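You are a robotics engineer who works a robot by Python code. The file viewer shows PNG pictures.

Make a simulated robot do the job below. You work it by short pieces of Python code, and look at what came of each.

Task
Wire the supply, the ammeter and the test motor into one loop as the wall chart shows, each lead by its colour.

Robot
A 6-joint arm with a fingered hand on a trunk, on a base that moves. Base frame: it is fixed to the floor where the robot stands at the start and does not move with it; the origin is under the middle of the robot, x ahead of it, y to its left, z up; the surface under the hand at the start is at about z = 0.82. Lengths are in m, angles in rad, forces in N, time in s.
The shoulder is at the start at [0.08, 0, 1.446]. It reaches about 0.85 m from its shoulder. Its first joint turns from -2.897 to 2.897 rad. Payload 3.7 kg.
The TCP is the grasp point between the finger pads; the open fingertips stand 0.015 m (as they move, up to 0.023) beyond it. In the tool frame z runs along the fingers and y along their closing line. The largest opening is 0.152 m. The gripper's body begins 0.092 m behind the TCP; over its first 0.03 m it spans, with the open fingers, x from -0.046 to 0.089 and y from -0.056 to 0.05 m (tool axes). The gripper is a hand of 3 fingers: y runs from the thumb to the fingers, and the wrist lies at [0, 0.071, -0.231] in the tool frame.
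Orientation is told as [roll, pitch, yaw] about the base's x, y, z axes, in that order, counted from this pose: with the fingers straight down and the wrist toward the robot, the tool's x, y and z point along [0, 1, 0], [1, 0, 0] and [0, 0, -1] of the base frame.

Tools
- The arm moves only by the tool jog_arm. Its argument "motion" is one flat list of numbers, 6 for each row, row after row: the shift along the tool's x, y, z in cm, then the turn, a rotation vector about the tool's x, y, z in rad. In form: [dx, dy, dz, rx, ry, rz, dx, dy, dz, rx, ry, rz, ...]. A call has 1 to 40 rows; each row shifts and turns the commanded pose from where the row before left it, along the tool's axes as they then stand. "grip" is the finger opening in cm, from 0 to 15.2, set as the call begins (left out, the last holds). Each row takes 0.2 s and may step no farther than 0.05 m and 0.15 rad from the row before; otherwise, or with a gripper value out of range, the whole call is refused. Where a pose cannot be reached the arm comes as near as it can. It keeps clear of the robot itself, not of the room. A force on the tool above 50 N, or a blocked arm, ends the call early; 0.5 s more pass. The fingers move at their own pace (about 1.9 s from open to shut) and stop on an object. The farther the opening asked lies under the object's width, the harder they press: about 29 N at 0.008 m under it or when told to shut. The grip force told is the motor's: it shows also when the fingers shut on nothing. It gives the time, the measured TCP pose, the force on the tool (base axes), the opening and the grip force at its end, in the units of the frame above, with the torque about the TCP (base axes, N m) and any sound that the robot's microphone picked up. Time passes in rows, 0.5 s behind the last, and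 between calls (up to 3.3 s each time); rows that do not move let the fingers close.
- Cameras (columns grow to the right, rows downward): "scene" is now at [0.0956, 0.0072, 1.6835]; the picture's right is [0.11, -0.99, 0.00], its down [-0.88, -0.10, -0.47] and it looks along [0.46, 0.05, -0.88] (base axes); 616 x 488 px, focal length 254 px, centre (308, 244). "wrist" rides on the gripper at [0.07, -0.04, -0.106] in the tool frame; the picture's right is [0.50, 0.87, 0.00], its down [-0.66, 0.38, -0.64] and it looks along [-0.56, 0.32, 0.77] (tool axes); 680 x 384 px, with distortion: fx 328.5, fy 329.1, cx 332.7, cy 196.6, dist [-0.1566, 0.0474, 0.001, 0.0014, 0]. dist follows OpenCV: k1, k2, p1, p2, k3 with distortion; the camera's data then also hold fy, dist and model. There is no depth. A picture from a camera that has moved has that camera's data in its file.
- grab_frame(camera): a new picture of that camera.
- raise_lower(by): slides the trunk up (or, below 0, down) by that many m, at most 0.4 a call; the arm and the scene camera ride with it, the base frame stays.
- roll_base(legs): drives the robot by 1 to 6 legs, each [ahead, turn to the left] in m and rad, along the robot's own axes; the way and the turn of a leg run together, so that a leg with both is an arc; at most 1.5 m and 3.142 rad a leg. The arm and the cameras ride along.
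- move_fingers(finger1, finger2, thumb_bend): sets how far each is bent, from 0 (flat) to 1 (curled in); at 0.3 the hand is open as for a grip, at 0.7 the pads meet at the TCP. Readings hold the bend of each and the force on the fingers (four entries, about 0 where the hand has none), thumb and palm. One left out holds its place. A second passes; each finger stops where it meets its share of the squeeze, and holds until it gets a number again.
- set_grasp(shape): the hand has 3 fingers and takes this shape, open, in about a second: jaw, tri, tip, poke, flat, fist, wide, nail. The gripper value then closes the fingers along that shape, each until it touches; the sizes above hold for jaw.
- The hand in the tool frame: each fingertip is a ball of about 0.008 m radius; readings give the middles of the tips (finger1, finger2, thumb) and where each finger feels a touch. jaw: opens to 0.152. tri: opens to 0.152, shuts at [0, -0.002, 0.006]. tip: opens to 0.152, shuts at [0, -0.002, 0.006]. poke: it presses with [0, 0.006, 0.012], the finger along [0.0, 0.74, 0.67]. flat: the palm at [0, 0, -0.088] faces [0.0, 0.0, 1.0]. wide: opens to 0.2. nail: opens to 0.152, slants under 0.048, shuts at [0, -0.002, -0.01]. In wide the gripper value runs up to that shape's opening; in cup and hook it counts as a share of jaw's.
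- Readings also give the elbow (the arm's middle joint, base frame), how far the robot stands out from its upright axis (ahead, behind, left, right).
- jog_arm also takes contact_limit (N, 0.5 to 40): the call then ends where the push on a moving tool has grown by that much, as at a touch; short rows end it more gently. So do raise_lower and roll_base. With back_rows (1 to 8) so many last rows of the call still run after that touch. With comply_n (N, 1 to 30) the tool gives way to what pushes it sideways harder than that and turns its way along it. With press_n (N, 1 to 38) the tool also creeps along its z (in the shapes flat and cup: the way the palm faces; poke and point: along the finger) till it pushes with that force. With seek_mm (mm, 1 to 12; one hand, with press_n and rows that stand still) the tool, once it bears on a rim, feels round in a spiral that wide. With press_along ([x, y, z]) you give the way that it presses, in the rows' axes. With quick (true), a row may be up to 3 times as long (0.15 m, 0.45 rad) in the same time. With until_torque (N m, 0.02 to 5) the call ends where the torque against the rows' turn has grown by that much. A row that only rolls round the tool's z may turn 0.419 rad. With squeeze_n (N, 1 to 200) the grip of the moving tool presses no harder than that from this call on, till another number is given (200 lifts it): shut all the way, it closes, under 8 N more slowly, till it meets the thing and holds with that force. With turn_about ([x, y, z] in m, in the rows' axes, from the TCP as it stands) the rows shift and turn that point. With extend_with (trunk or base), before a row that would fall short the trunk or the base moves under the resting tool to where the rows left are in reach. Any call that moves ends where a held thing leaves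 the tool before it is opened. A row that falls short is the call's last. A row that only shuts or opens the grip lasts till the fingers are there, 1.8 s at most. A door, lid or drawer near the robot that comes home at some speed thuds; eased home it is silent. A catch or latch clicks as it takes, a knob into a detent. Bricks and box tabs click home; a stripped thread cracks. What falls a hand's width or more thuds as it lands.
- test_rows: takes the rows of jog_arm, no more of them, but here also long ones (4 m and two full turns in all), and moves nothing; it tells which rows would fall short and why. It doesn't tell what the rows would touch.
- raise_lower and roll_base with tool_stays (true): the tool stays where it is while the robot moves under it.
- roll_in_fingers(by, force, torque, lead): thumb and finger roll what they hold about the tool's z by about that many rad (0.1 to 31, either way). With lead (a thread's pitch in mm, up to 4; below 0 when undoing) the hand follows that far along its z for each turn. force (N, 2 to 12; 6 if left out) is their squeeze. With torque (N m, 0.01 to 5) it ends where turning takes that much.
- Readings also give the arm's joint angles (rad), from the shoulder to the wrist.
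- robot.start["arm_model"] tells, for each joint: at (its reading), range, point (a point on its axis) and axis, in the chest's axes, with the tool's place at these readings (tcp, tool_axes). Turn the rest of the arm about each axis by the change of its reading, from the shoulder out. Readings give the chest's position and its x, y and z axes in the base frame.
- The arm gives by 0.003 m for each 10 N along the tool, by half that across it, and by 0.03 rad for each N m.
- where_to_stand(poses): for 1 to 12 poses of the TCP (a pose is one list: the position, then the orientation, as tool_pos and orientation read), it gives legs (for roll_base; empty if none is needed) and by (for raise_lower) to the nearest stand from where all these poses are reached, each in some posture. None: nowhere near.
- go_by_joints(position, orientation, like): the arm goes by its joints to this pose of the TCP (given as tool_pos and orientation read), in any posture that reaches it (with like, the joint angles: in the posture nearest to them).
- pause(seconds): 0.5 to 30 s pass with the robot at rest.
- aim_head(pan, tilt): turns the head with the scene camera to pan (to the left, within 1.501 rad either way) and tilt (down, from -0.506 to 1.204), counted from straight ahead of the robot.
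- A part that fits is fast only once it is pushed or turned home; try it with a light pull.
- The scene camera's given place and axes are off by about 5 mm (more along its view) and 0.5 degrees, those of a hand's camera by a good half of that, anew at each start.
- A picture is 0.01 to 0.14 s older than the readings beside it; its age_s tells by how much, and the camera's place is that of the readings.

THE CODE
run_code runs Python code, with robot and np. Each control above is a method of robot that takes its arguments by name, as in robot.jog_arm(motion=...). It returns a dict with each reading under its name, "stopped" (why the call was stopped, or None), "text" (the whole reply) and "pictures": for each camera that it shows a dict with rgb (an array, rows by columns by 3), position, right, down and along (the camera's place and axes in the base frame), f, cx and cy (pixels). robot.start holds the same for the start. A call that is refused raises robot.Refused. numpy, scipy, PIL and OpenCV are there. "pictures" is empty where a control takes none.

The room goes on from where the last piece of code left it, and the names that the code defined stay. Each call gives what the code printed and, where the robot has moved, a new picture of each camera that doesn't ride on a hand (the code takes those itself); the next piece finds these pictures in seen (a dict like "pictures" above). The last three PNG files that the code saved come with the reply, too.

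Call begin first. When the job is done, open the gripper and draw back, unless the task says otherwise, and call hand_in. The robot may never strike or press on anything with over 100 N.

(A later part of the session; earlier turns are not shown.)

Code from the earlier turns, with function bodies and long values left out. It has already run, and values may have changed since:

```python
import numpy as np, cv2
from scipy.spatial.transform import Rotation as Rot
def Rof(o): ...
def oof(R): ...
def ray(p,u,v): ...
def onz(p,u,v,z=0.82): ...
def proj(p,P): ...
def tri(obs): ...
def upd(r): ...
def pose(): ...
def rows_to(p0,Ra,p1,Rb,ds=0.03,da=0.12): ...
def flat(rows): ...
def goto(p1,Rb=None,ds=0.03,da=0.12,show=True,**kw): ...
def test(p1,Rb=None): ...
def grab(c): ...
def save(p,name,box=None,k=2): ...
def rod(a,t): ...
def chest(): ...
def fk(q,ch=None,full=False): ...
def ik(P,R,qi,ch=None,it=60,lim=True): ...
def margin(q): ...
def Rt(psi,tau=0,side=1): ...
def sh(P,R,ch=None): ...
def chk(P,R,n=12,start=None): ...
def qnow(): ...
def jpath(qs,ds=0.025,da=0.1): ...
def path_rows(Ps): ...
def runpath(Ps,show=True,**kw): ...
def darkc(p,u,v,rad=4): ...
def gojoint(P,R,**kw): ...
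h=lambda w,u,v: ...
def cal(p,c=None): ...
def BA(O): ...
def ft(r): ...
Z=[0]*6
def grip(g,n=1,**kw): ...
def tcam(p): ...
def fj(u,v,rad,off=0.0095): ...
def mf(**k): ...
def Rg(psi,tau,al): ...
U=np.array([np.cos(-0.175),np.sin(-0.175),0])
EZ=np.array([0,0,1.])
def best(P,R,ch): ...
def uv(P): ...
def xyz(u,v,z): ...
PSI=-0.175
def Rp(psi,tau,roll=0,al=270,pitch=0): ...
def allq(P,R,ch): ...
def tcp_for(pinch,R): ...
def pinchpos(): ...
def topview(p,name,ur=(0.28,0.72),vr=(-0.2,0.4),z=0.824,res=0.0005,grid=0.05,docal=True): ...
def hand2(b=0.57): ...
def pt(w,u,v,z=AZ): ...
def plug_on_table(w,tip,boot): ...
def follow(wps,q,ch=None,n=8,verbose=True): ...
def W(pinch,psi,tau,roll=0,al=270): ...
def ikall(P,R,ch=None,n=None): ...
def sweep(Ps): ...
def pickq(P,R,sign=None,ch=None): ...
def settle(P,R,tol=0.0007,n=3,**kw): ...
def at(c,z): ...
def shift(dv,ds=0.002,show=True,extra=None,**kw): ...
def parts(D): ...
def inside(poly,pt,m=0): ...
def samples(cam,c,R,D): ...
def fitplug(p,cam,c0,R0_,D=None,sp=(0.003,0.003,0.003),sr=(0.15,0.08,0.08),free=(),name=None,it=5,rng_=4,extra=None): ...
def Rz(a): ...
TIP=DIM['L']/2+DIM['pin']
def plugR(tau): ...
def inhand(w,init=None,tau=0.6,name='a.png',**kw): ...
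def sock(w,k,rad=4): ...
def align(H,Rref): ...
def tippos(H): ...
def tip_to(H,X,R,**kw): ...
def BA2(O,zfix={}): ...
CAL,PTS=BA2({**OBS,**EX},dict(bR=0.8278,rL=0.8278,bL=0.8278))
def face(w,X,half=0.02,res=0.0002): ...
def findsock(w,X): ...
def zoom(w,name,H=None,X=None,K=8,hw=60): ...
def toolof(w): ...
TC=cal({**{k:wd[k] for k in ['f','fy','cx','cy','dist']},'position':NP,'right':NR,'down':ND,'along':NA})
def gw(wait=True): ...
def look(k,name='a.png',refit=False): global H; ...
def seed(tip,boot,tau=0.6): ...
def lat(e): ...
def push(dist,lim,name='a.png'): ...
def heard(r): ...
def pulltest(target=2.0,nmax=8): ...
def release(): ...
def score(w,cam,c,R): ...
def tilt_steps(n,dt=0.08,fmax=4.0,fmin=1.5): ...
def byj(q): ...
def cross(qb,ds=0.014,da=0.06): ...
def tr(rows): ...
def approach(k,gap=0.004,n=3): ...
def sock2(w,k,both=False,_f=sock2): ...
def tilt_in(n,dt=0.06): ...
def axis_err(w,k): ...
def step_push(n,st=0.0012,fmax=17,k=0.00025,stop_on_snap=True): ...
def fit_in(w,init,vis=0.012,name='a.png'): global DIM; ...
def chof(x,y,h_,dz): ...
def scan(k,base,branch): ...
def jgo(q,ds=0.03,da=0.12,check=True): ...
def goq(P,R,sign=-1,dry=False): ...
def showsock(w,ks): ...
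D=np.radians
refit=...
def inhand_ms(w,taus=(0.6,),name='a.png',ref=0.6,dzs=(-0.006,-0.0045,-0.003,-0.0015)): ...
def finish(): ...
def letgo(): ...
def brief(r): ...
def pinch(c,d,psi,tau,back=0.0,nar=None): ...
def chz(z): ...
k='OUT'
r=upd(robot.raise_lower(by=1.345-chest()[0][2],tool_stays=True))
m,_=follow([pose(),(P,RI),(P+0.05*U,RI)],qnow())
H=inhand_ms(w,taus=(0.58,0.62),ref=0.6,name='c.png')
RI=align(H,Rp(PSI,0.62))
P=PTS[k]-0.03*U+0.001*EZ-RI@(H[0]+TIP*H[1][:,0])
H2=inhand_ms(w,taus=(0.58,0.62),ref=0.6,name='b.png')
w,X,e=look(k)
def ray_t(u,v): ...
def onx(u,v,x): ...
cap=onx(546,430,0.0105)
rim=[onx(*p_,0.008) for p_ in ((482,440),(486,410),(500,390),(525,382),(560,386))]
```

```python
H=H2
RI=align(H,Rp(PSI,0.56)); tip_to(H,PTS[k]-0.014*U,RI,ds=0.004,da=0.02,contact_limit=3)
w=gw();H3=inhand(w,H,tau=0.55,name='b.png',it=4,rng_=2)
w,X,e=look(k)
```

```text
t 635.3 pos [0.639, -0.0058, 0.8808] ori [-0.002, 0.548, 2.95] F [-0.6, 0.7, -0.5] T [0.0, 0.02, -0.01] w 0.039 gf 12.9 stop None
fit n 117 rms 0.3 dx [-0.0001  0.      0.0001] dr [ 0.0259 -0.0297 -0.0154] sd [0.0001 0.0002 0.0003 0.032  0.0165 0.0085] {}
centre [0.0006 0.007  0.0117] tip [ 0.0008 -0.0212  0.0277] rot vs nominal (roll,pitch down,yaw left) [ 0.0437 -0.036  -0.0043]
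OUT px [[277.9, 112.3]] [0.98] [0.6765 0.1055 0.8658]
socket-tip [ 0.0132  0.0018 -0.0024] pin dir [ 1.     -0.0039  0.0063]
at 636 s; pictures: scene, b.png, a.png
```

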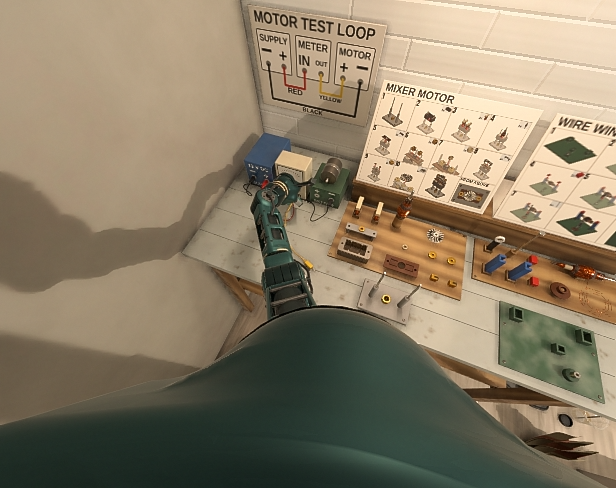

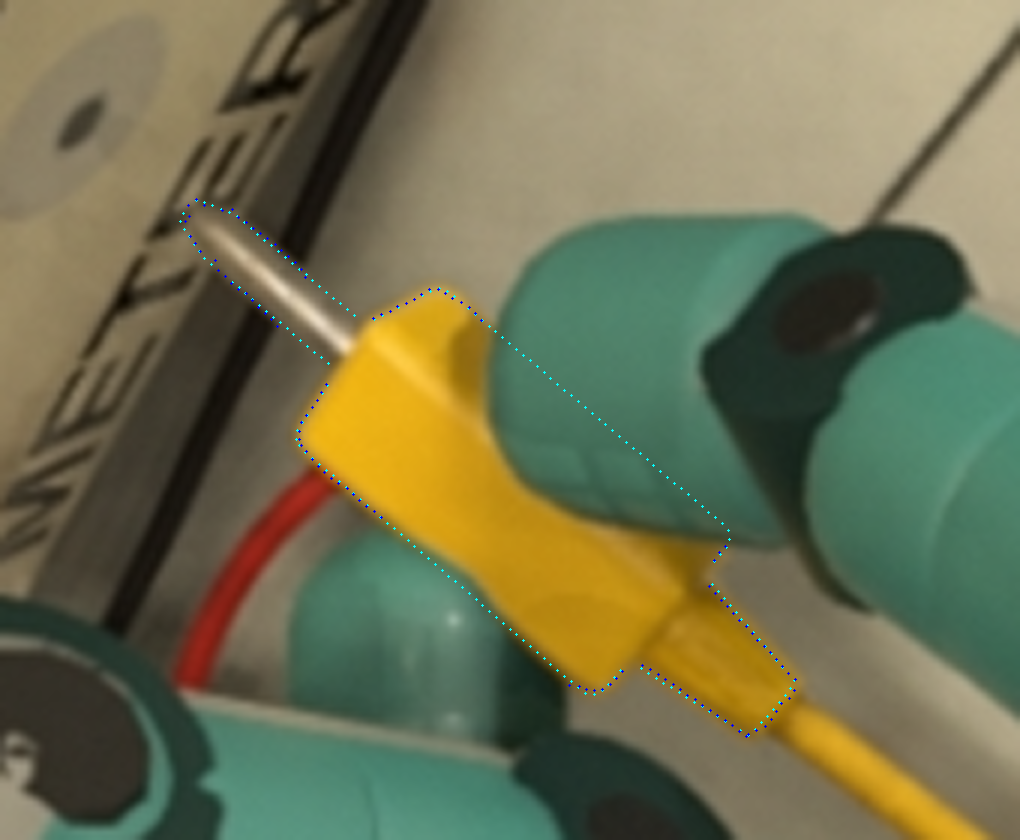

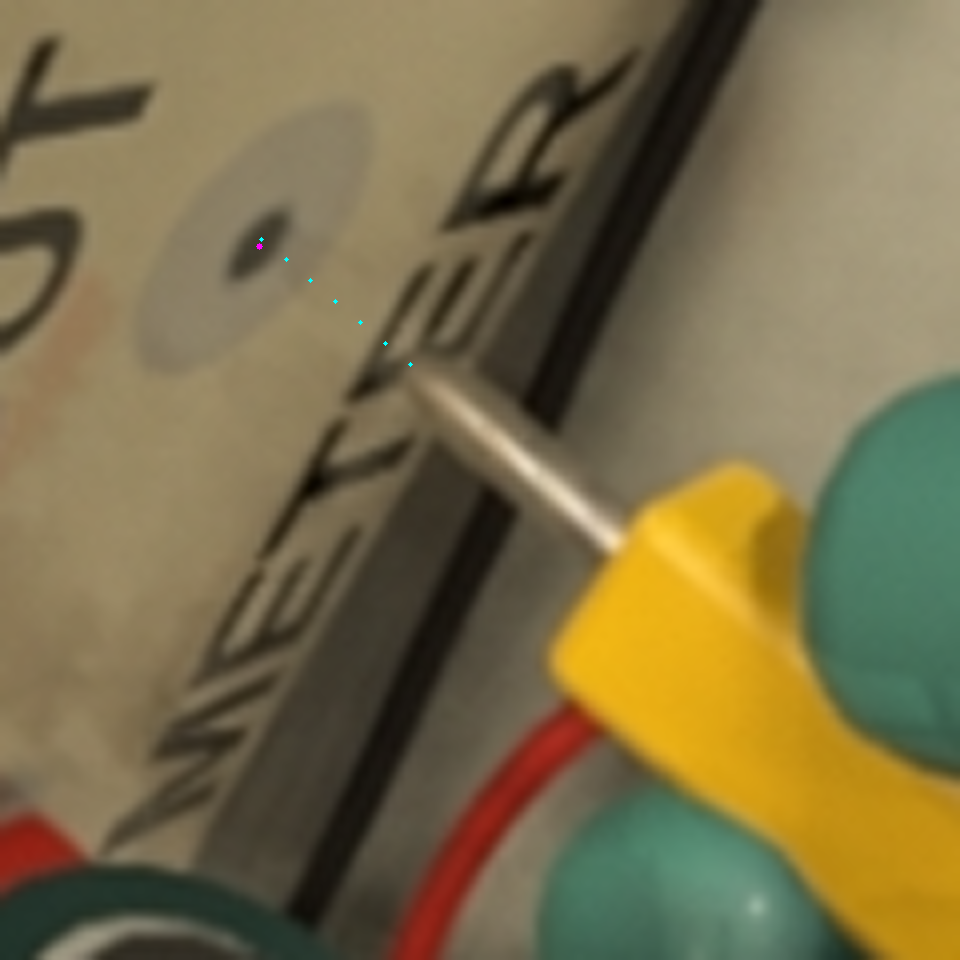

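```python
H=((H2[0]+H3[0])/2,Rot.from_matrix([H2[1],H3[1]]).mean().as_matrix())
RI=align(H,Rp(PSI,0.54)); t_=tippos(H); tip_to(H,t_+lat(e)+0.003*U,RI,ds=0.002,da=0.01,contact_limit=3)
w,X,e=approach(k)
```

```text
t 637.3 pos [0.6424, -0.0043, 0.8793] ori [0.009, 0.528, 2.97] F [0.0, 0.9, 0.2] T [0.01, 0.0, -0.03] w 0.0389 gf 12.6 stop None
OUT px [[282.6, 113.2]] [0.97] [0.6762 0.1057 0.8658]
socket-tip [ 0.01    0.0001 -0.0016] pin dir [ 1.      0.003  -0.0006]
t 638.9 pos [0.6476, -0.0044, 0.8767] ori [0.007, 0.528, 2.968] F [0.2, 0.2, 0.2] T [-0.04, 0.0, 0.0] w 0.0388 gf 12.4 stop None
OUT px [[289.7, 120.2]] [0.95] [0.6765 0.1053 0.8657]
socket-tip [ 0.0041 -0.0009  0.001 ] pin dir [ 1.      0.002  -0.0025]
t 640.1 pos [0.6488, -0.0059, 0.8777] ori [0.007, 0.528, 2.968] F [-0.3, 0.1, 0.0] T [-0.01, 0.03, 0.0] w 0.0389 gf 12.9 stop None
OUT px [[290.0, 122.2]] [0.95] [0.6772 0.1052 0.8659]
socket-tip [ 0.0039  0.0003 -0.0001] pin dir [ 1.      0.0009 -0.0021]
at 641 s; pictures: scene, a.png
```

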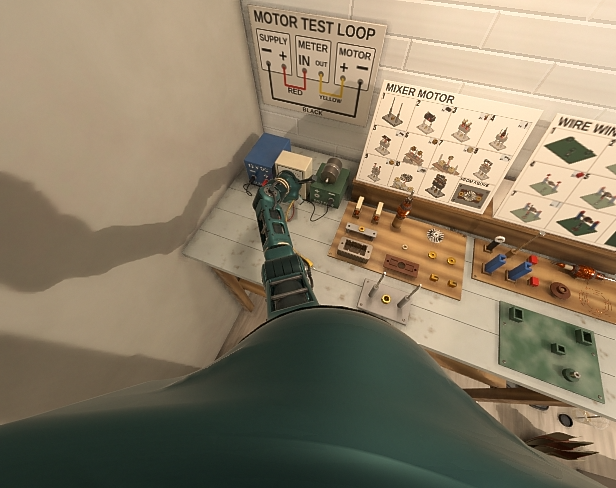

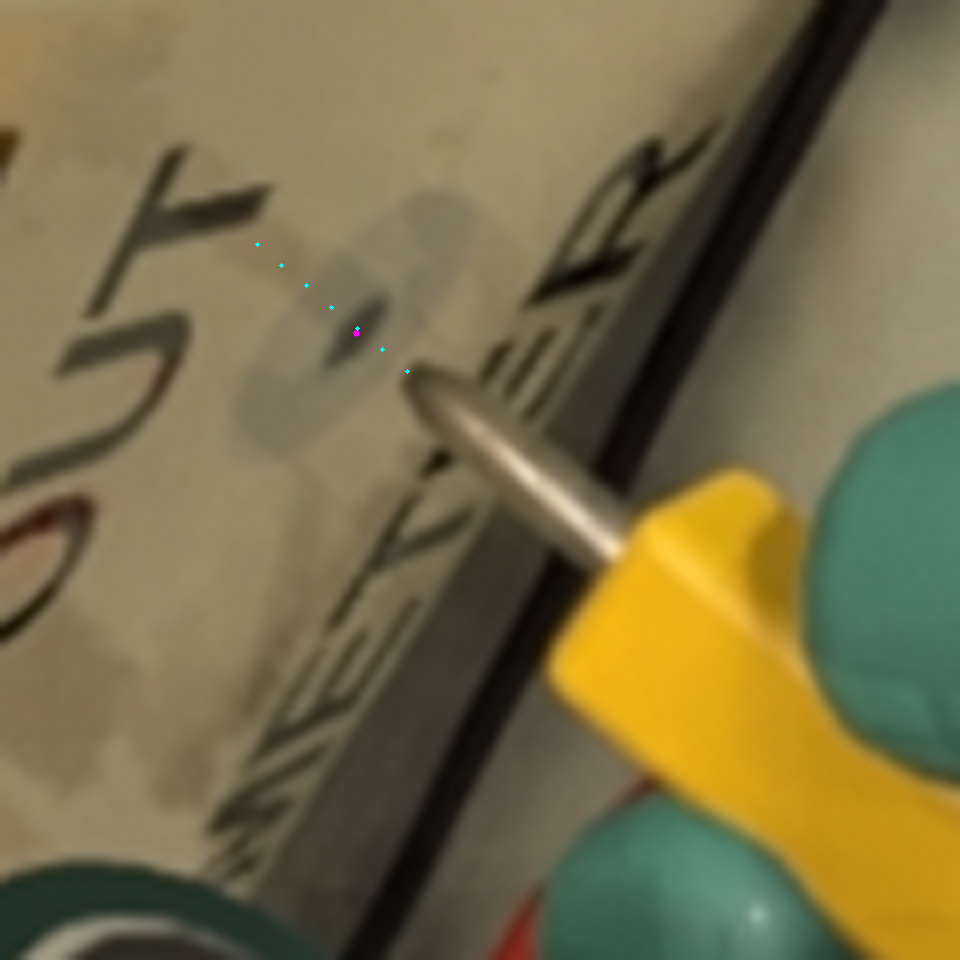

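```python
shift(0.007*U+lat(e)*0.5,ds=0.001,contact_limit=2.5,extra=[Z,Z,Z]); step_push(9,st=0.0013,fmax=6.5,k=0.00025)
w=gw();zoom(w,'a.png',H,K=6);save(w,'b.png')
```

```text
t 643.0 pos [0.6554, -0.0081, 0.8776] ori [0.007, 0.528, 2.97] F [-0.3, 1.0, 0.6] T [0.0, 0.0, 0.03] w 0.0389 gf 12.9 stop None
pinch [0.645  0.1077 0.8673] F [-0.8  0.4 -0.4] [12.6, 13.1, 0.0]  []
pinch [0.6463 0.1072 0.8676] F [-1.8  0.8 -0. ] [12.4, 13.0, 0.0]  []
pinch [0.6471 0.1056 0.8704] F [-2.7  0.2 -0.3] [12.5, 12.9, 0.0]  []
pinch [0.6482 0.1059 0.8688] F [-3.8  0.5 -0.1] [12.5, 12.7, 0.0]  []
pinch [0.6495 0.107  0.867 ] F [-2.9  0.4  0.4] [12.4, 12.8, 0.1]  []
pinch [0.6509 0.1073 0.8678] F [-2.7  0.2  0.1] [12.5, 12.8, 0.0]  []
pinch [0.6512 0.1071 0.8675] F [-3.5  0.3 -0.2] [12.5, 12.8, 0.1]  []
pinch [0.6529 0.1073 0.8669] F [-4.4 -0.  -0.4] [12.4, 12.6, 0.0]  []
pinch [0.654  0.1084 0.8665] F [-6.  -0.8 -0. ] [12.5, 12.3, 0.0]  []
at 652 s; pictures: scene, a.png, b.png
```

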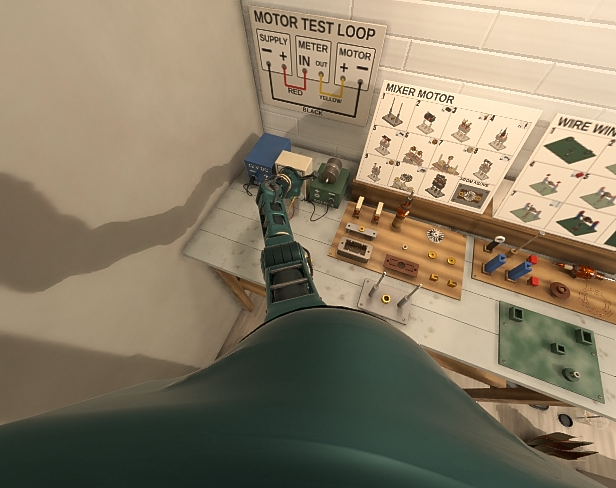

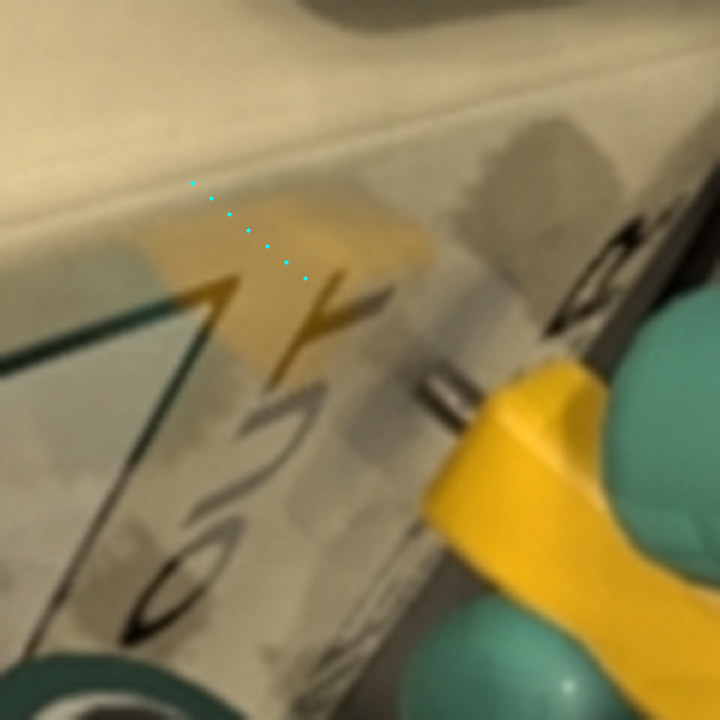

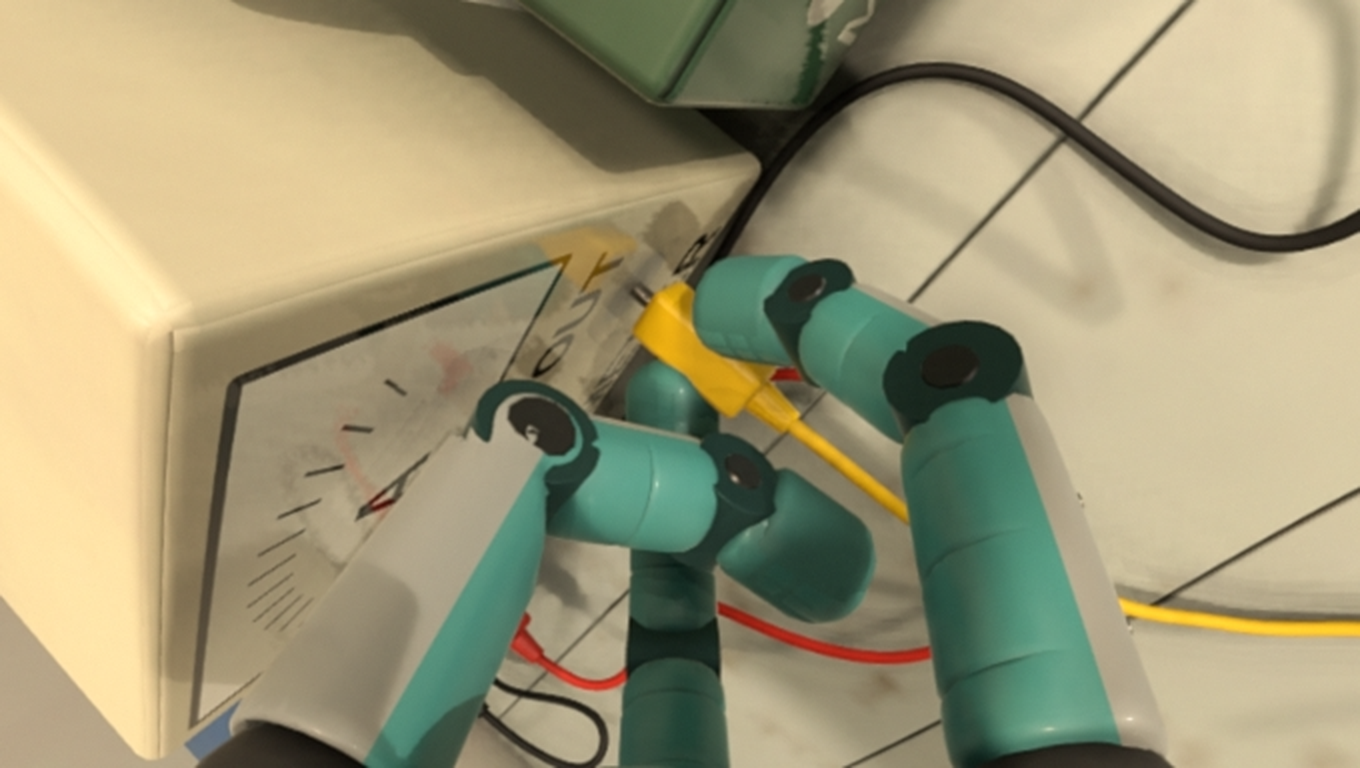

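```python
ok=finish();print(ok)
```

```text
w 0.0397 bend [0.67, 0.67, 1.0] tips [[0.0124, 0.0066, 0.0061], [-0.0116, 0.0072, 0.0056], [-0.0009, 0.0297, -0.0411]] ff [12.7, 12.5, 0.0, 0.0, 0.0, 0.2]
pinch [0.6541 0.1098 0.8662] F [-6.9 -0.3  0.5] [12.9, 12.4, 0.1]  []
pinch [0.6544 0.1096 0.8659] F [-7.6 -0.5  0.6] [12.8, 12.5, 0.1]  []
pinch [0.6565 0.1074 0.8667] F [-9.6 -0.5  1. ] [12.8, 12.2, 0.1]  []
pinch [0.6569 0.1071 0.8671] F [-10.1   0.2   0.4] [12.4, 12.4, 0.0]  []
pinch [0.6586 0.1079 0.8666] F [-8.7  0.  -0.2] [12.4, 12.4, 0.0]  ['heard: snap']
F [-6.5087 -0.5212 -0.77  ] u 0.6585 []
F [-2.7965  0.9983 -0.64  ] u 0.658 []
F [ 1.1519  0.8942 -1.39  ] u 0.6577 []
F [ 2.4906  0.8466 -0.71  ] u 0.6575 []
True
at 663 s; pictures: scene, a.png
```

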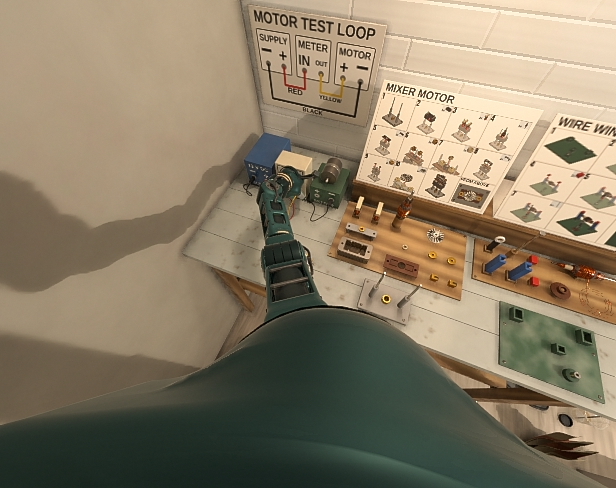

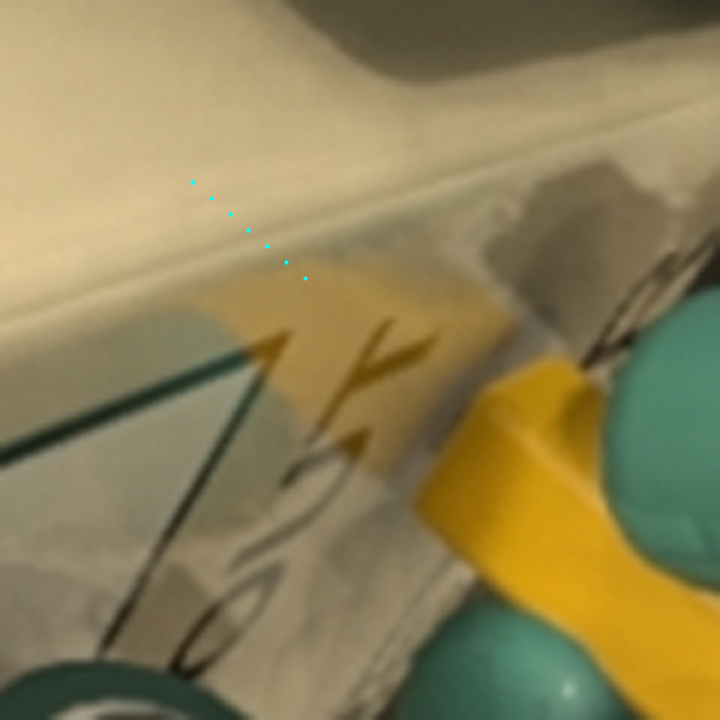

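```python
letgo()
r=upd(robot.raise_lower(by=1.45-chest()[0][2]));brief(r);print(chest()[0])
s=grab('scene');topview(s,'a.png',ur=(0.28,0.72),vr=(-0.25,0.3),res=0.0006)
```

```text
t 663.9 pos [0.6695, -0.0083, 0.8771] ori [0.007, 0.528, 2.968] F [1.1, 0.6, -1.5] T [0.01, -0.02, 0.02] w 0.0394 gf 13.3 stop None
w 0.0384 bend [0.62, 0.62, 1.0] tips [[0.021, 0.012, 0.0068], [-0.0212, 0.0116, 0.0064], [-0.0002, 0.0288, -0.0407]] ff [0.0, 0.1, 0.0, 0.0, 0.1, 0.0]
t 666.8 pos [0.6577, -0.007, 0.908] ori [0.007, 0.528, 2.968] F [0.3, 0.2, -1.4] T [-0.02, 0.02, 0.03] w 0.0382 gf 0.1 stop None
[]
t 668.5 pos [0.5877, 0.0039, 0.939] ori [0.005, 0.529, 2.968] F [0.5, -0.3, 0.0] T [-0.01, -0.02, 0.02] w 0.0382 gf 0.1 stop None
[]
t 670.8 pos [0.5871, 0.0056, 1.0428] ori [0.007, 0.528, 2.969] F [-0.8, -0.5, -0.2] T [-0.04, 0.02, 0.0] w 0.0382 gf 0.1 stop None
[-0.0483 -0.1937  1.4501]
at 671 s; pictures: scene, b.png, a.png
```

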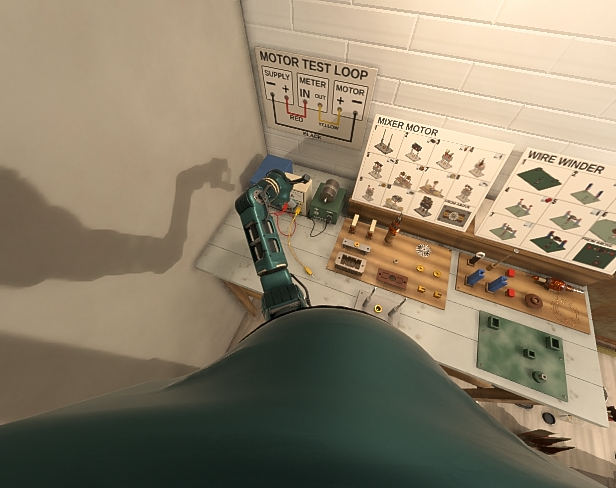

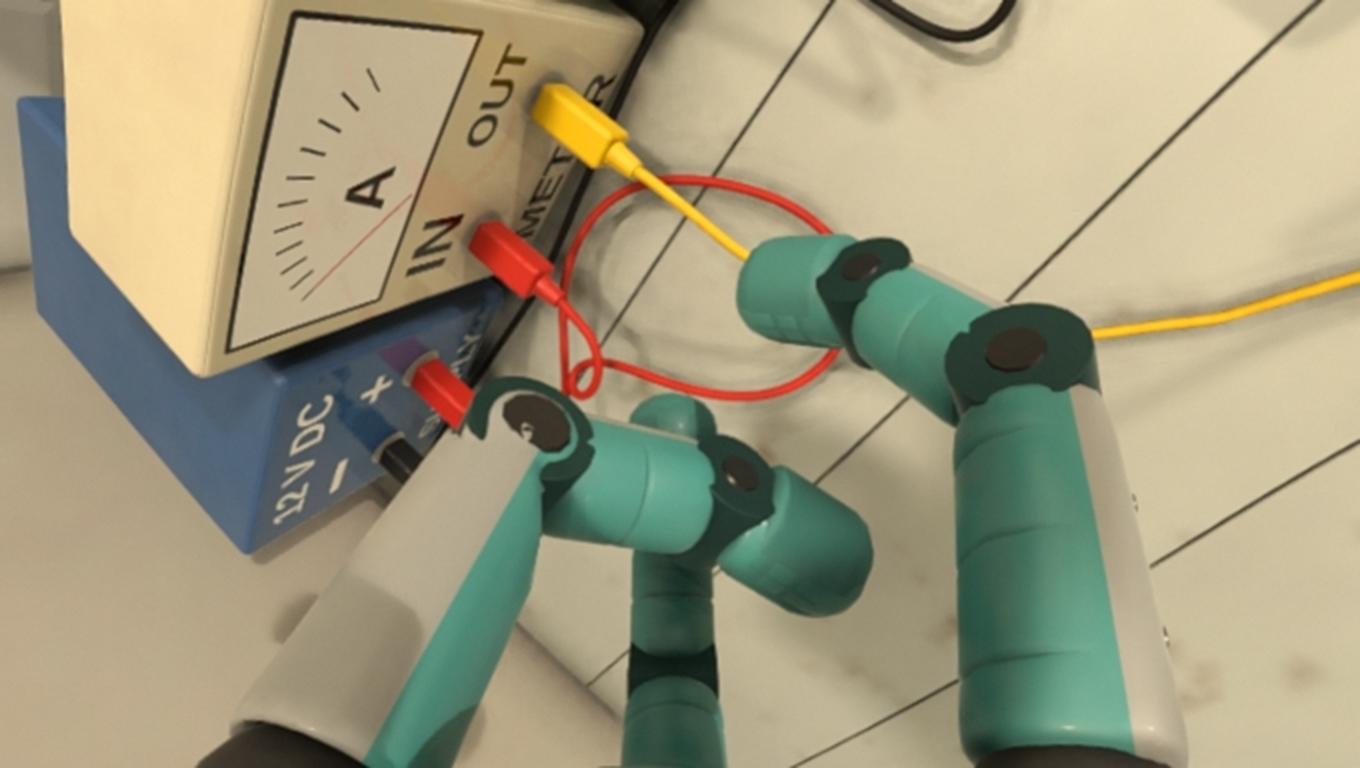

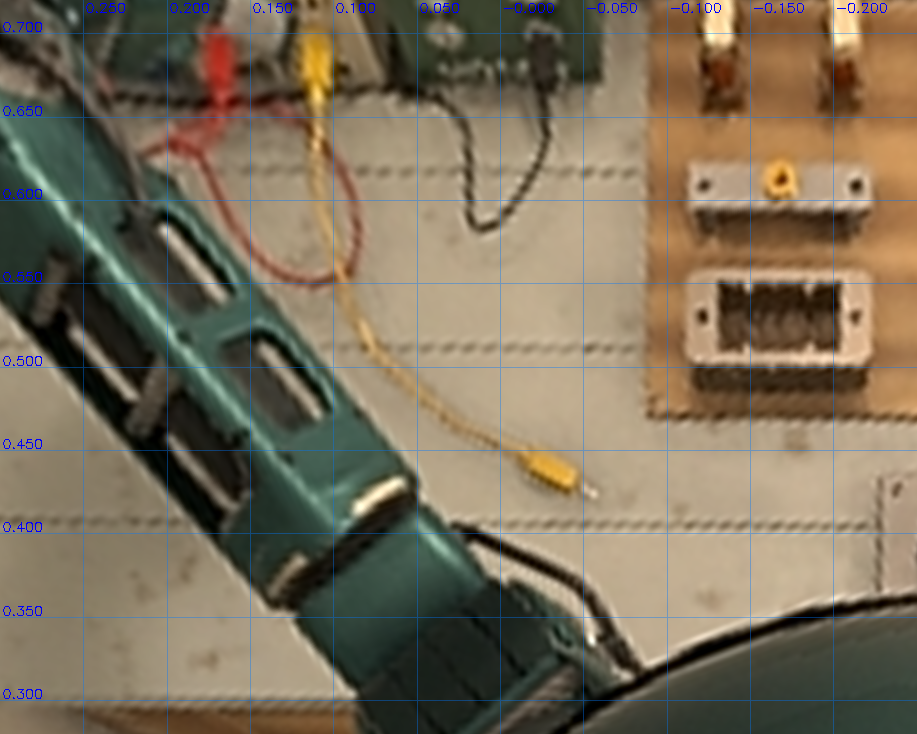

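```python
c=xyz(0.436,-0.03,0.8275);psi=D(235)
cs_=xyz(0.52,0.03,0.8275)
for z in (1.47,1.45,1.43):
  for tau in (0.0,0.1,0.2):
    ch=chz(z);print(z,tau)
    wps=[W(at(c,0.88),psi,tau),W(at(c,0.826),psi,tau),W(at(c,0.845),psi,tau),W(at(cs_,0.845),D(328),tau),W(cs_,D(328),tau),W(cs_,D(328),0.74)]
    try:follow(wps,pickq(*wps[0],-1,ch),ch)
    except Exception as ex:print(ex)
```

```text
1.47 0.0
  margins [0.05, 0.2, 0.3, -0.01, -0.04] maxstep 0.19 [[-0.3, 0.5, 0.9, -0.4, -2.0, -0.7], [-0.3, 0.7, 0.4, -0.4, -1.6, -0.6], [-0.3, 0.6, 0.7, -0.4, -1.8, -0.6], [-0.3, 0.7, 0.5, -0.8, -0.8, -1.8], [-0.3, 0.8, 0.1, -0.9, -0.7, -1.5], [-0.6, 0.6, 0.1, -1.8, -1.2, -0.7]]
1.47 0.1
  margins [-0.02, -0.02, -0.01, -0.0, -0.04] maxstep 0.22 [[-0.3, 0.6, 0.7, -0.5, -2.0, -0.7], [-0.3, 0.8, 0.1, -0.4, -1.6, -0.5], [-0.3, 0.8, 0.1, -0.4, -1.6, -0.5], [-0.4, 0.6, 0.6, -0.9, -0.9, -1.7], [-0.4, 0.7, 0.2, -1.1, -0.7, -1.4], [-0.6, 0.6, 0.1, -1.8, -1.2, -0.7]]
1.47 0.2
min() iterable argument is empty
1.45 0.0
min() iterable argument is empty
1.45 0.1
min() iterable argument is empty
1.45 0.2
min() iterable argument is empty
1.43 0.0
min() iterable argument is empty
1.43 0.1
min() iterable argument is empty
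1.43 0.2
min() iterable argument is empty
at 671 s; pictures: none, as the robot has not moved
```

```python
for z in (1.465,1.45,1.435,1.42):
  for tau in (0.0,-0.1,-0.2,-0.3):
    ch=chz(z);print(z,tau,end=' ')
    wps=[W(at(c,0.86),psi,tau),W(at(c,0.826),psi,tau),W(at(c,0.845),psi,tau),W(at(cs_,0.845),D(328),tau),W(cs_,D(328),tau),W(cs_,D(328),0.74)]
    try:follow(wps,pickq(*wps[0],-1,ch),ch)
    except Exception as ex:print(ex)
```

```text
1.465 0.0   margins [0.11, 0.17, 0.27, -0.0, -0.03] maxstep 0.22 [[-0.3, 0.5, 0.8, -0.4, -1.9, -0.7], [-0.3, 0.6, 0.5, -0.4, -1.7, -0.6], [-0.3, 0.6, 0.7, -0.4, -1.8, -0.6], [-0.3, 0.6, 0.6, -0.7, -0.9, -1.8], [-0.3, 0.8, 0.2, -0.9, -0.7, -1.6], [-0.6, 0.6, 0.0, -1.8, -1.2, -0.7]]
1.465 -0.1   margins [0.12, 0.17, -0.0, -0.02, -0.03] maxstep 0.27 [[-0.2, 0.4, 1.0, -0.4, -1.9, -0.7], [-0.2, 0.5, 0.8, -0.4, -1.7, -0.7], [-0.2, 0.5, 0.9, -0.4, -1.8, -0.7], [-0.3, 0.8, 0.2, -0.7, -0.8, -1.8], [-0.3, 0.9, 0.0, -0.8, -0.6, -1.7], [-0.6, 0.6, 0.0, -1.8, -1.2, -0.7]]
1.465 -0.2   margins [0.15, 0.19, -0.02, -0.03, -0.03] maxstep 0.34 [[-0.2, 0.4, 1.1, -0.3, -1.9, -0.8], [-0.2, 0.4, 0.9, -0.3, -1.7, -0.7], [-0.2, 0.4, 1.1, -0.3, -1.8, -0.7], [-0.2, 0.7, 0.4, -0.5, -0.9, -2.1], [-0.2, 0.7, 0.4, -0.4, -0.8, -2.1], [-0.6, 0.5, 0.4, -1.7, -1.2, -0.9]]
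1.465 -0.3   margins [0.2, 0.24, -0.03, -0.04, -0.03] maxstep 0.41 [[-0.2, 0.3, 1.2, -0.3, -1.8, -0.8], [-0.2, 0.3, 1.1, -0.3, -1.7, -0.8], [-0.2, 0.3, 1.2, -0.3, -1.8, -0.8], [-0.2, 0.7, 0.4, -0.3, -0.9, -2.2], [-0.2, 0.7, 0.4, -0.3, -0.9, -2.2], [-0.6, 0.5, 0.4, -1.7, -1.2, -0.9]]
1.45 0.0   margins [0.04, 0.09, 0.18, 0.5, -0.02] maxstep 0.23 [[-0.3, 0.5, 0.9, -0.4, -2.0, -0.7], [-0.3, 0.6, 0.7, -0.4, -1.8, -0.6], [-0.3, 0.5, 0.8, -0.4, -1.9, -0.7], [-0.3, 0.6, 0.7, -0.7, -1.0, -1.9], [-0.3, 0.6, 0.5, -0.7, -0.9, -1.8], [-0.6, 0.5, 0.4, -1.7, -1.2, -0.9]]
1.45 -0.1   margins [0.05, 0.1, 0.19, -0.0, -0.02] maxstep 0.3 [[-0.2, 0.4, 1.1, -0.4, -2.0, -0.8], [-0.2, 0.5, 0.9, -0.4, -1.8, -0.7], [-0.2, 0.4, 1.0, -0.4, -1.9, -0.7], [-0.3, 0.7, 0.6, -0.6, -0.9, -2.0], [-0.3, 0.8, 0.2, -0.7, -0.7, -1.8], [-0.6, 0.5, 0.4, -1.7, -1.2, -0.9]]
1.45 -0.2   margins [0.09, 0.13, -0.0, -0.02, -0.02] maxstep 0.36 [[-0.2, 0.4, 1.2, -0.3, -1.9, -0.8], [-0.2, 0.4, 1.0, -0.3, -1.8, -0.7], [-0.2, 0.4, 1.1, -0.3, -1.9, -0.8], [-0.2, 0.8, 0.2, -0.5, -0.8, -2.0], [-0.2, 0.9, 0.0, -0.6, -0.7, -1.9], [-0.6, 0.6, 0.1, -1.8, -1.2, -0.7]]
1.45 -0.3   margins [0.14, 0.18, -0.02, -0.03, -0.76] maxstep 4.58 [[-0.2, 0.3, 1.3, -0.3, -1.9, -0.8], [-0.2, 0.3, 1.1, -0.3, -1.8, -0.8], [-0.2, 0.3, 1.2, -0.3, -1.8, -0.8], [-0.2, 0.9, 0.2, -0.4, -0.8, -2.1], [-0.2, 0.9, 0.2, -0.4, -0.8, -2.1], [-0.8, 0.7, 0.4, -1.6, -1.3, 3.0]]
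1.435 0.0 min() iterable argument is empty
1.435 -0.1 min() iterable argument is empty
1.435 -0.2   margins [0.03, 0.07, 0.16, -0.0, -0.7] maxstep 4.96 [[-0.2, 0.3, 1.3, -0.4, -2.0, -0.8], [-0.2, 0.4, 1.1, -0.3, -1.9, -0.8], [-0.2, 0.4, 1.2, -0.3, -1.9, -0.8], [-0.2, 0.7, 0.5, -0.4, -1.0, -2.1], [-0.2, 0.9, 0.2, -0.5, -0.8, -2.0], [-0.8, 0.9, 0.1, -1.6, -1.3, 3.0]]
1.435 -0.3   margins [0.08, 0.12, -0.01, -0.02, -0.01] maxstep 0.48 [[-0.2, 0.3, 1.4, -0.3, -1.9, -0.8], [-0.2, 0.3, 1.2, -0.3, -1.8, -0.8], [-0.2, 0.3, 1.3, -0.3, -1.9, -0.8], [-0.2, 0.8, 0.3, -0.3, -0.9, -2.2], [-0.2, 0.8, 0.4, -0.3, -0.9, -2.2], [-0.6, 0.7, 0.1, -1.8, -1.2, -0.7]]
1.42 0.0 min() iterable argument is empty
1.42 -0.1 min() iterable argument is empty
1.42 -0.2 min() iterable argument is empty
1.42 -0.3   margins [0.03, 0.07, 0.15, -0.01, -0.72] maxstep 5.07 [[-0.2, 0.3, 1.4, -0.3, -2.0, -0.8], [-0.2, 0.3, 1.3, -0.3, -1.9, -0.8], [-0.2, 0.3, 1.4, -0.3, -1.9, -0.8], [-0.2, 0.8, 0.4, -0.4, -0.9, -2.2], [-0.2, 1.0, 0.0, -0.4, -0.7, -2.1], [-0.8, 0.7, 0.5, -1.6, -1.2, 3.0]]
at 671 s; pictures: none, as the robot has not moved
```

```python
r=upd(robot.raise_lower(by=1.467-chest()[0][2]));brief(r);print(chest()[0])
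mf(finger1=0.59,finger2=0.59)
P,R=W(xyz(0.44,-0.02,0.895),D(262),0.0)
q=goq(P,R,dry=True);print(margin(q))
if margin(q)>0.08:
    goq(P,R);w=gw();save(w,'a.png')
```

```text
t 671.6 pos [0.5878, 0.0043, 1.0602] ori [0.007, 0.528, 2.969] F [0.0, -0.5, 0.4] T [0.02, 0.0, -0.01] w 0.038 gf 0.0 stop None
[-0.0489 -0.1927  1.4667]
w 0.0393 bend [0.59, 0.59, 1.0] tips [[0.0259, 0.0146, 0.0062], [-0.0263, 0.0149, 0.0063], [-0.0002, 0.0288, -0.0407]] ff [0.0, 0.0, 0.0, 0.0, 0.1, 0.0]
tips [ 0.4138 -0.0135  0.8967] [0.5676 0.134  1.0819] | body [ 0.3533 -0.0868  0.943 ] [0.5813 0.1628 1.1762] | wrist [0.3995 0.0437 1.134 ] [0.4377 0.1084 1.2252]
[-0.3271  0.4328  0.      1.1272 -0.631  -1.8787 -1.1628]
0.12844172387811548
tips [ 0.4138 -0.0135  0.8967] [0.5676 0.134  1.0819] | body [ 0.3533 -0.0868  0.943 ] [0.5814 0.1628 1.1762] | wrist [0.3995 0.0437 1.134 ] [0.4377 0.1084 1.2252]
q [-0.326  0.435  0.     1.119 -0.63  -1.878 -1.154] err 0.009
at 677 s; pictures: scene, a.png
```

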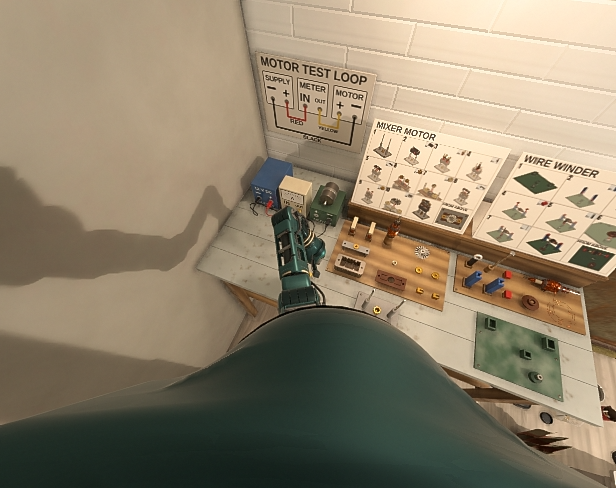

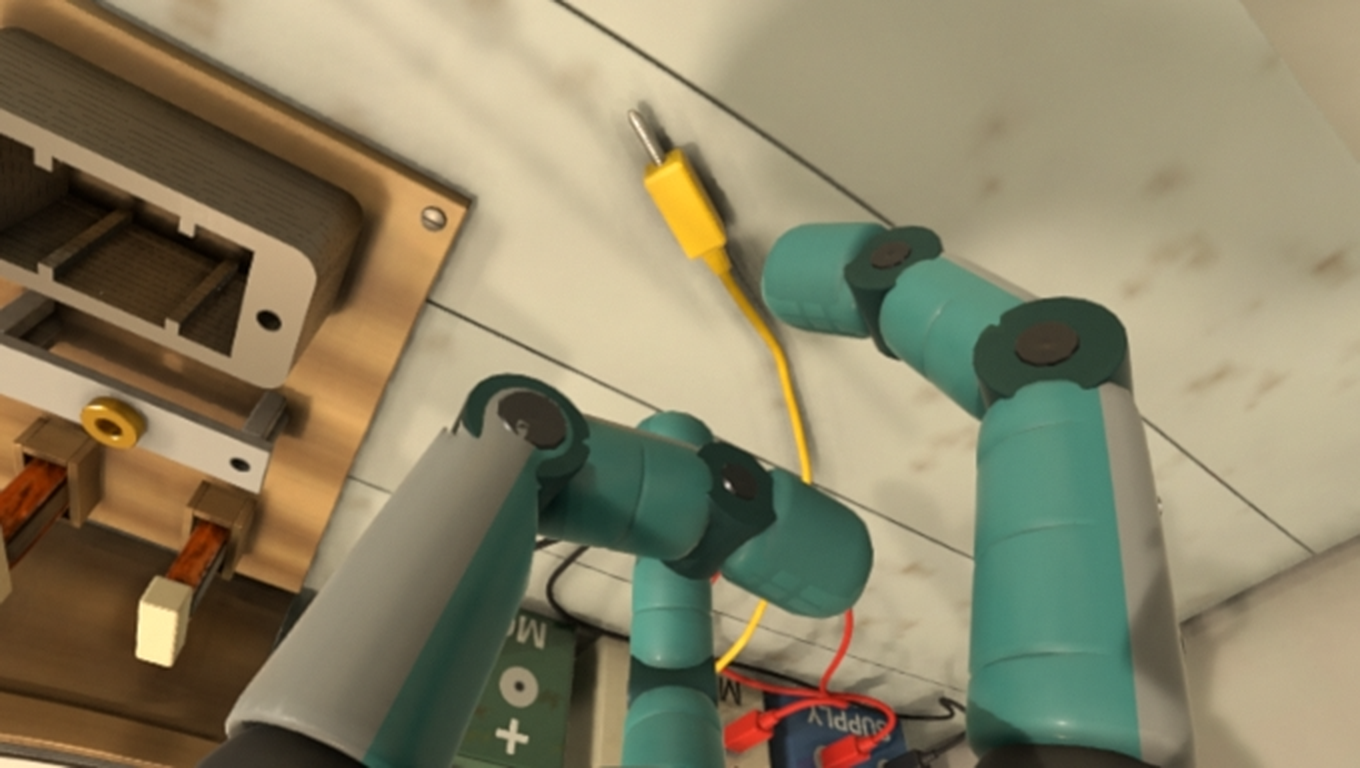

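```python
c,d,psi=plug_on_table(w,(631,111),(724,273))
c,d,psi=refit(c,psi,name='c.png')
tau=0.0
wps=[pose(),W(at(c-0.003*d,0.858),psi,tau),W(at(c-0.003*d,0.826),psi,tau)]
m,_=follow(wps,qnow())
if m>0.04:
    goto(*wps[1],ds=0.006,da=0.07,contact_limit=2.5)
    c,d,psi=refit(c,psi,name='a.png');print(qnow())
```

```text
len 0.05810361823788983 centre [ 0.4397 -0.025   0.8275] psi -2.2544599309129296
fit n 122 rms 0.29 dx [ 0.0012 -0.0002 -0.0001] dr [ 0.0005 -0.0035  0.0059] sd [0.0001 0.0001 0.0002 0.0077 0.0087 0.0034] {}
[ 0.439  -0.0259  0.8274] -128.8329550874392
reading - picture pose [-0.0008  0.0036 -0.0005]
  margins [0.1, -0.0] maxstep 0.14 [[-0.3, 0.4, 1.1, -0.6, -1.9, -1.2], [-0.3, 0.6, 0.7, -0.4, -1.9, -0.6], [-0.3, 0.8, 0.2, -0.4, -1.6, -0.5]]
at 678 s; pictures: scene, c.png
```

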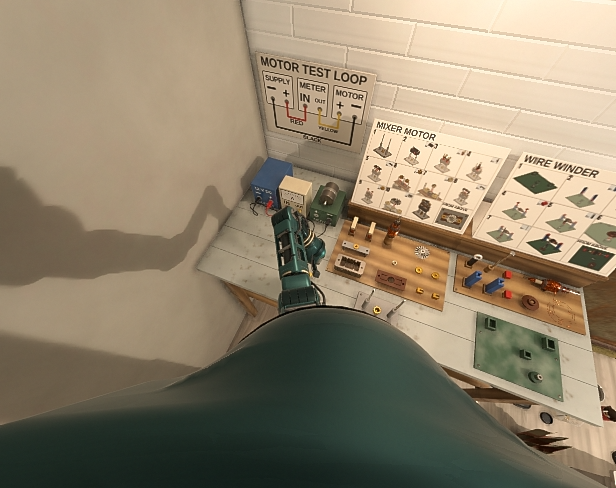

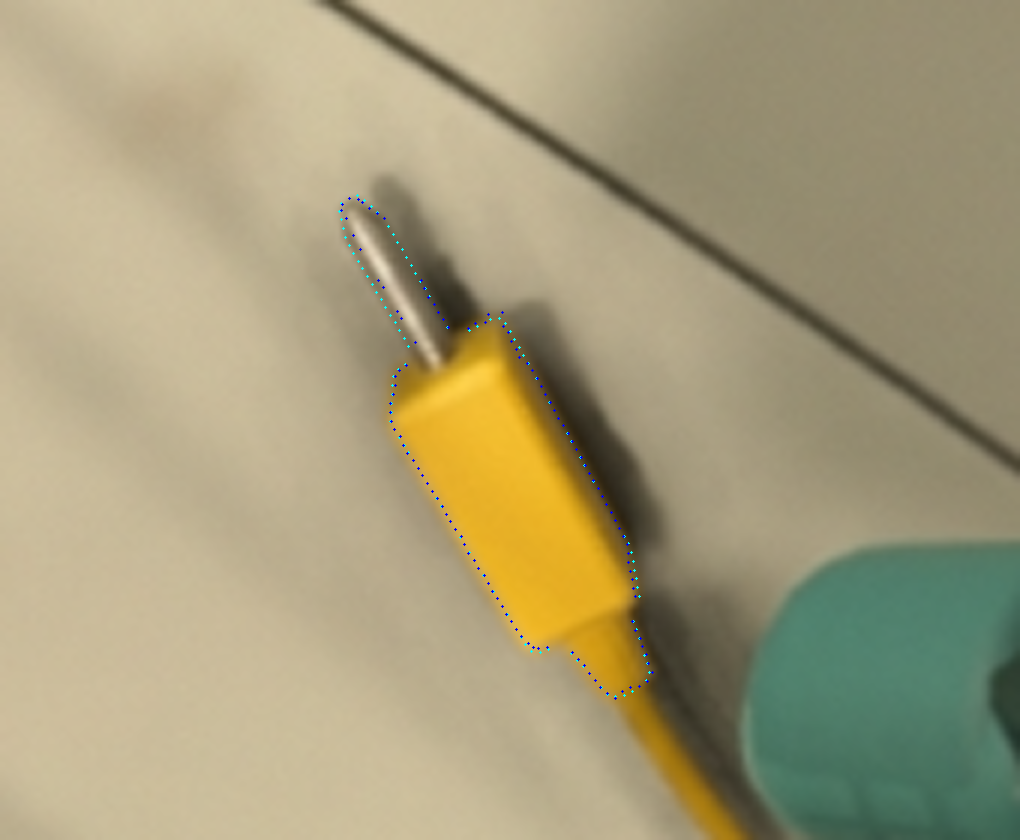

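```python
for tau in (-0.06,-0.1,-0.15):
    wps=[pose(),W(at(c-0.003*d,0.858),psi,tau),W(at(c-0.003*d,0.824),psi,tau)]
    m,_=follow(wps,qnow())
tau=-0.1
wps=[pose(),W(at(c-0.003*d,0.856),psi,tau),W(at(c-0.003*d,0.824),psi,tau)]
m,_=follow(wps,qnow())
if m>0.04:
    goto(*wps[1],ds=0.006,da=0.07,contact_limit=2.5)
    c,d,psi=refit(c,psi,name='a.png');print(qnow())
```

```text
margins [0.1, 0.13] maxstep 0.07 [[-0.3, 0.4, 1.1, -0.6, -1.9, -1.2], [-0.3, 0.5, 0.9, -0.4, -1.9, -0.6], [-0.3, 0.6, 0.5, -0.3, -1.7, -0.5]]
  margins [0.1, 0.13] maxstep 0.07 [[-0.3, 0.4, 1.1, -0.6, -1.9, -1.2], [-0.2, 0.5, 0.9, -0.3, -1.9, -0.6], [-0.2, 0.5, 0.7, -0.3, -1.7, -0.6]]
  margins [0.11, 0.14] maxstep 0.07 [[-0.3, 0.4, 1.1, -0.6, -1.9, -1.2], [-0.2, 0.4, 1.0, -0.3, -1.9, -0.7], [-0.2, 0.5, 0.8, -0.3, -1.7, -0.6]]
  margins [0.11, 0.14] maxstep 0.07 [[-0.3, 0.4, 1.1, -0.6, -1.9, -1.2], [-0.2, 0.5, 0.9, -0.3, -1.9, -0.6], [-0.2, 0.5, 0.7, -0.3, -1.7, -0.6]]
t 679.6 pos [0.4237, -0.1069, 0.8634] ori [-0.001, -0.095, 0.892] F [0.5, 0.1, 0.1] T [0.02, 0.01, 0.0] w 0.0395 gf 0.0 stop None
fit n 142 rms 0.31 dx [-0.0014 -0.0006 -0.    ] dr [-0.0005 -0.001   0.0054] sd [0.0001 0.0001 0.0002 0.009  0.0085 0.0049] {}
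[ 0.4392 -0.0244  0.8274] -128.52201725914168
reading - picture pose [-0.0003  0.0023 -0.0018]
[-0.239  0.469  0.     0.935 -0.353 -1.897 -0.644]
at 680 s; pictures: scene, a.png
```

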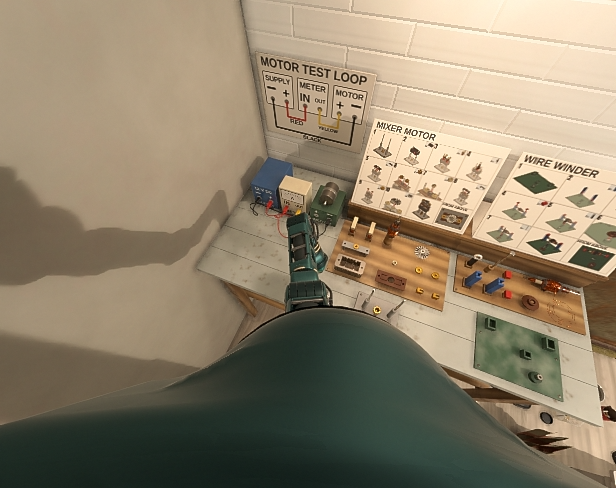

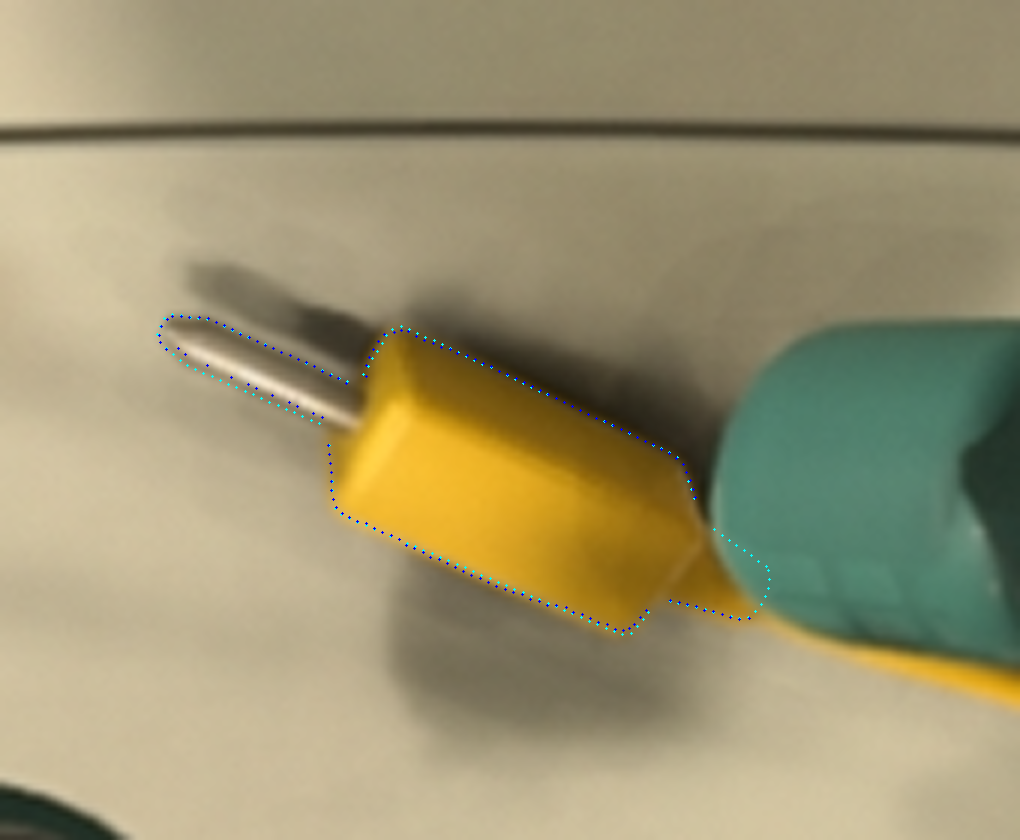

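```python
ok=pinch(c,d,psi,tau,back=0.0025)
if ok:
    shift([0,0,0.014],ds=0.003,contact_limit=4)
w=gw();save(w,'b.png')
if ok:H=inhand_ms(w,taus=(-0.1,),ref=-0.1)
```

```text
t 681.5 pos [0.4248, -0.1044, 0.8451] ori [-0.006, -0.101, 0.895] F [-0.3, 0.4, -1.1] T [-0.01, -0.02, -0.01] w 0.0395 gf 0.0 stop None
w 0.0381 bend [0.62, 0.62, 1.0] tips [[0.021, 0.0123, 0.0061], [-0.0207, 0.0122, 0.0055], [-0.0002, 0.0288, -0.0407]] ff [0.1, 0.0, 0.0, 0.1, 0.0, 0.0]
t 685.5 pos [0.4244, -0.1038, 0.8354] ori [0.0, -0.097, 0.902] F [-1.2, -0.2, 3.1] T [0.04, -0.01, 0.0] w 0.0387 gf 0.6 stop stopped in row 13: the force on the tool changed by as much as was asked; the commanded pose now lies on the row's line, as far along as the tool got
[ 0.4398 -0.0213  0.8281]
w 0.0382 bend [0.62, 0.61, 1.0] tips [[0.0201, 0.0115, 0.0057], [-0.0225, 0.0131, 0.0066], [-0.0002, 0.0288, -0.0407]] ff [0.2, 0.8, 0.1, 0.1, 0.0, 0.0]
w 0.0382 bend [0.7, 0.64, 1.0] tips [[0.0071, 0.0038, 0.004], [-0.016, 0.0089, 0.0063], [-0.0004, 0.0294, -0.0414]] ff [9.8, 13.4, 0.1, 0.0, 0.0, 0.0]
[[0.0025, 0.0053, 0.0047], [-0.0129, 0.0073, 0.0098], None] [-0.02, -0.28, 3.78]
t 689.6 pos [0.4241, -0.1032, 0.8493] ori [0.001, -0.096, 0.903] F [-0.7, 0.2, 0.2] T [0.01, -0.01, 0.0] w 0.0373 gf 8.0 stop None
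scores [145, 144, 141, 138, 138]
fit n 77 rms 0.36 dx [0.     0.     0.0001] dr [ 0.0074 -0.0046 -0.0119] sd [0.0002 0.0004 0.0006 0.0316 0.0199 0.0131] {}
centre [-0.0052  0.0032  0.011 ] tip [-0.0073 -0.0289  0.0073] rot vs nominal (roll,pitch down,yaw left) [ 0.0997 -0.0096  0.0646]
tau_rel -0.113 centre ahead of pinch [ 0.0037  0.0001 -0.0034]
at 690 s; pictures: scene, b.png, a.png
```

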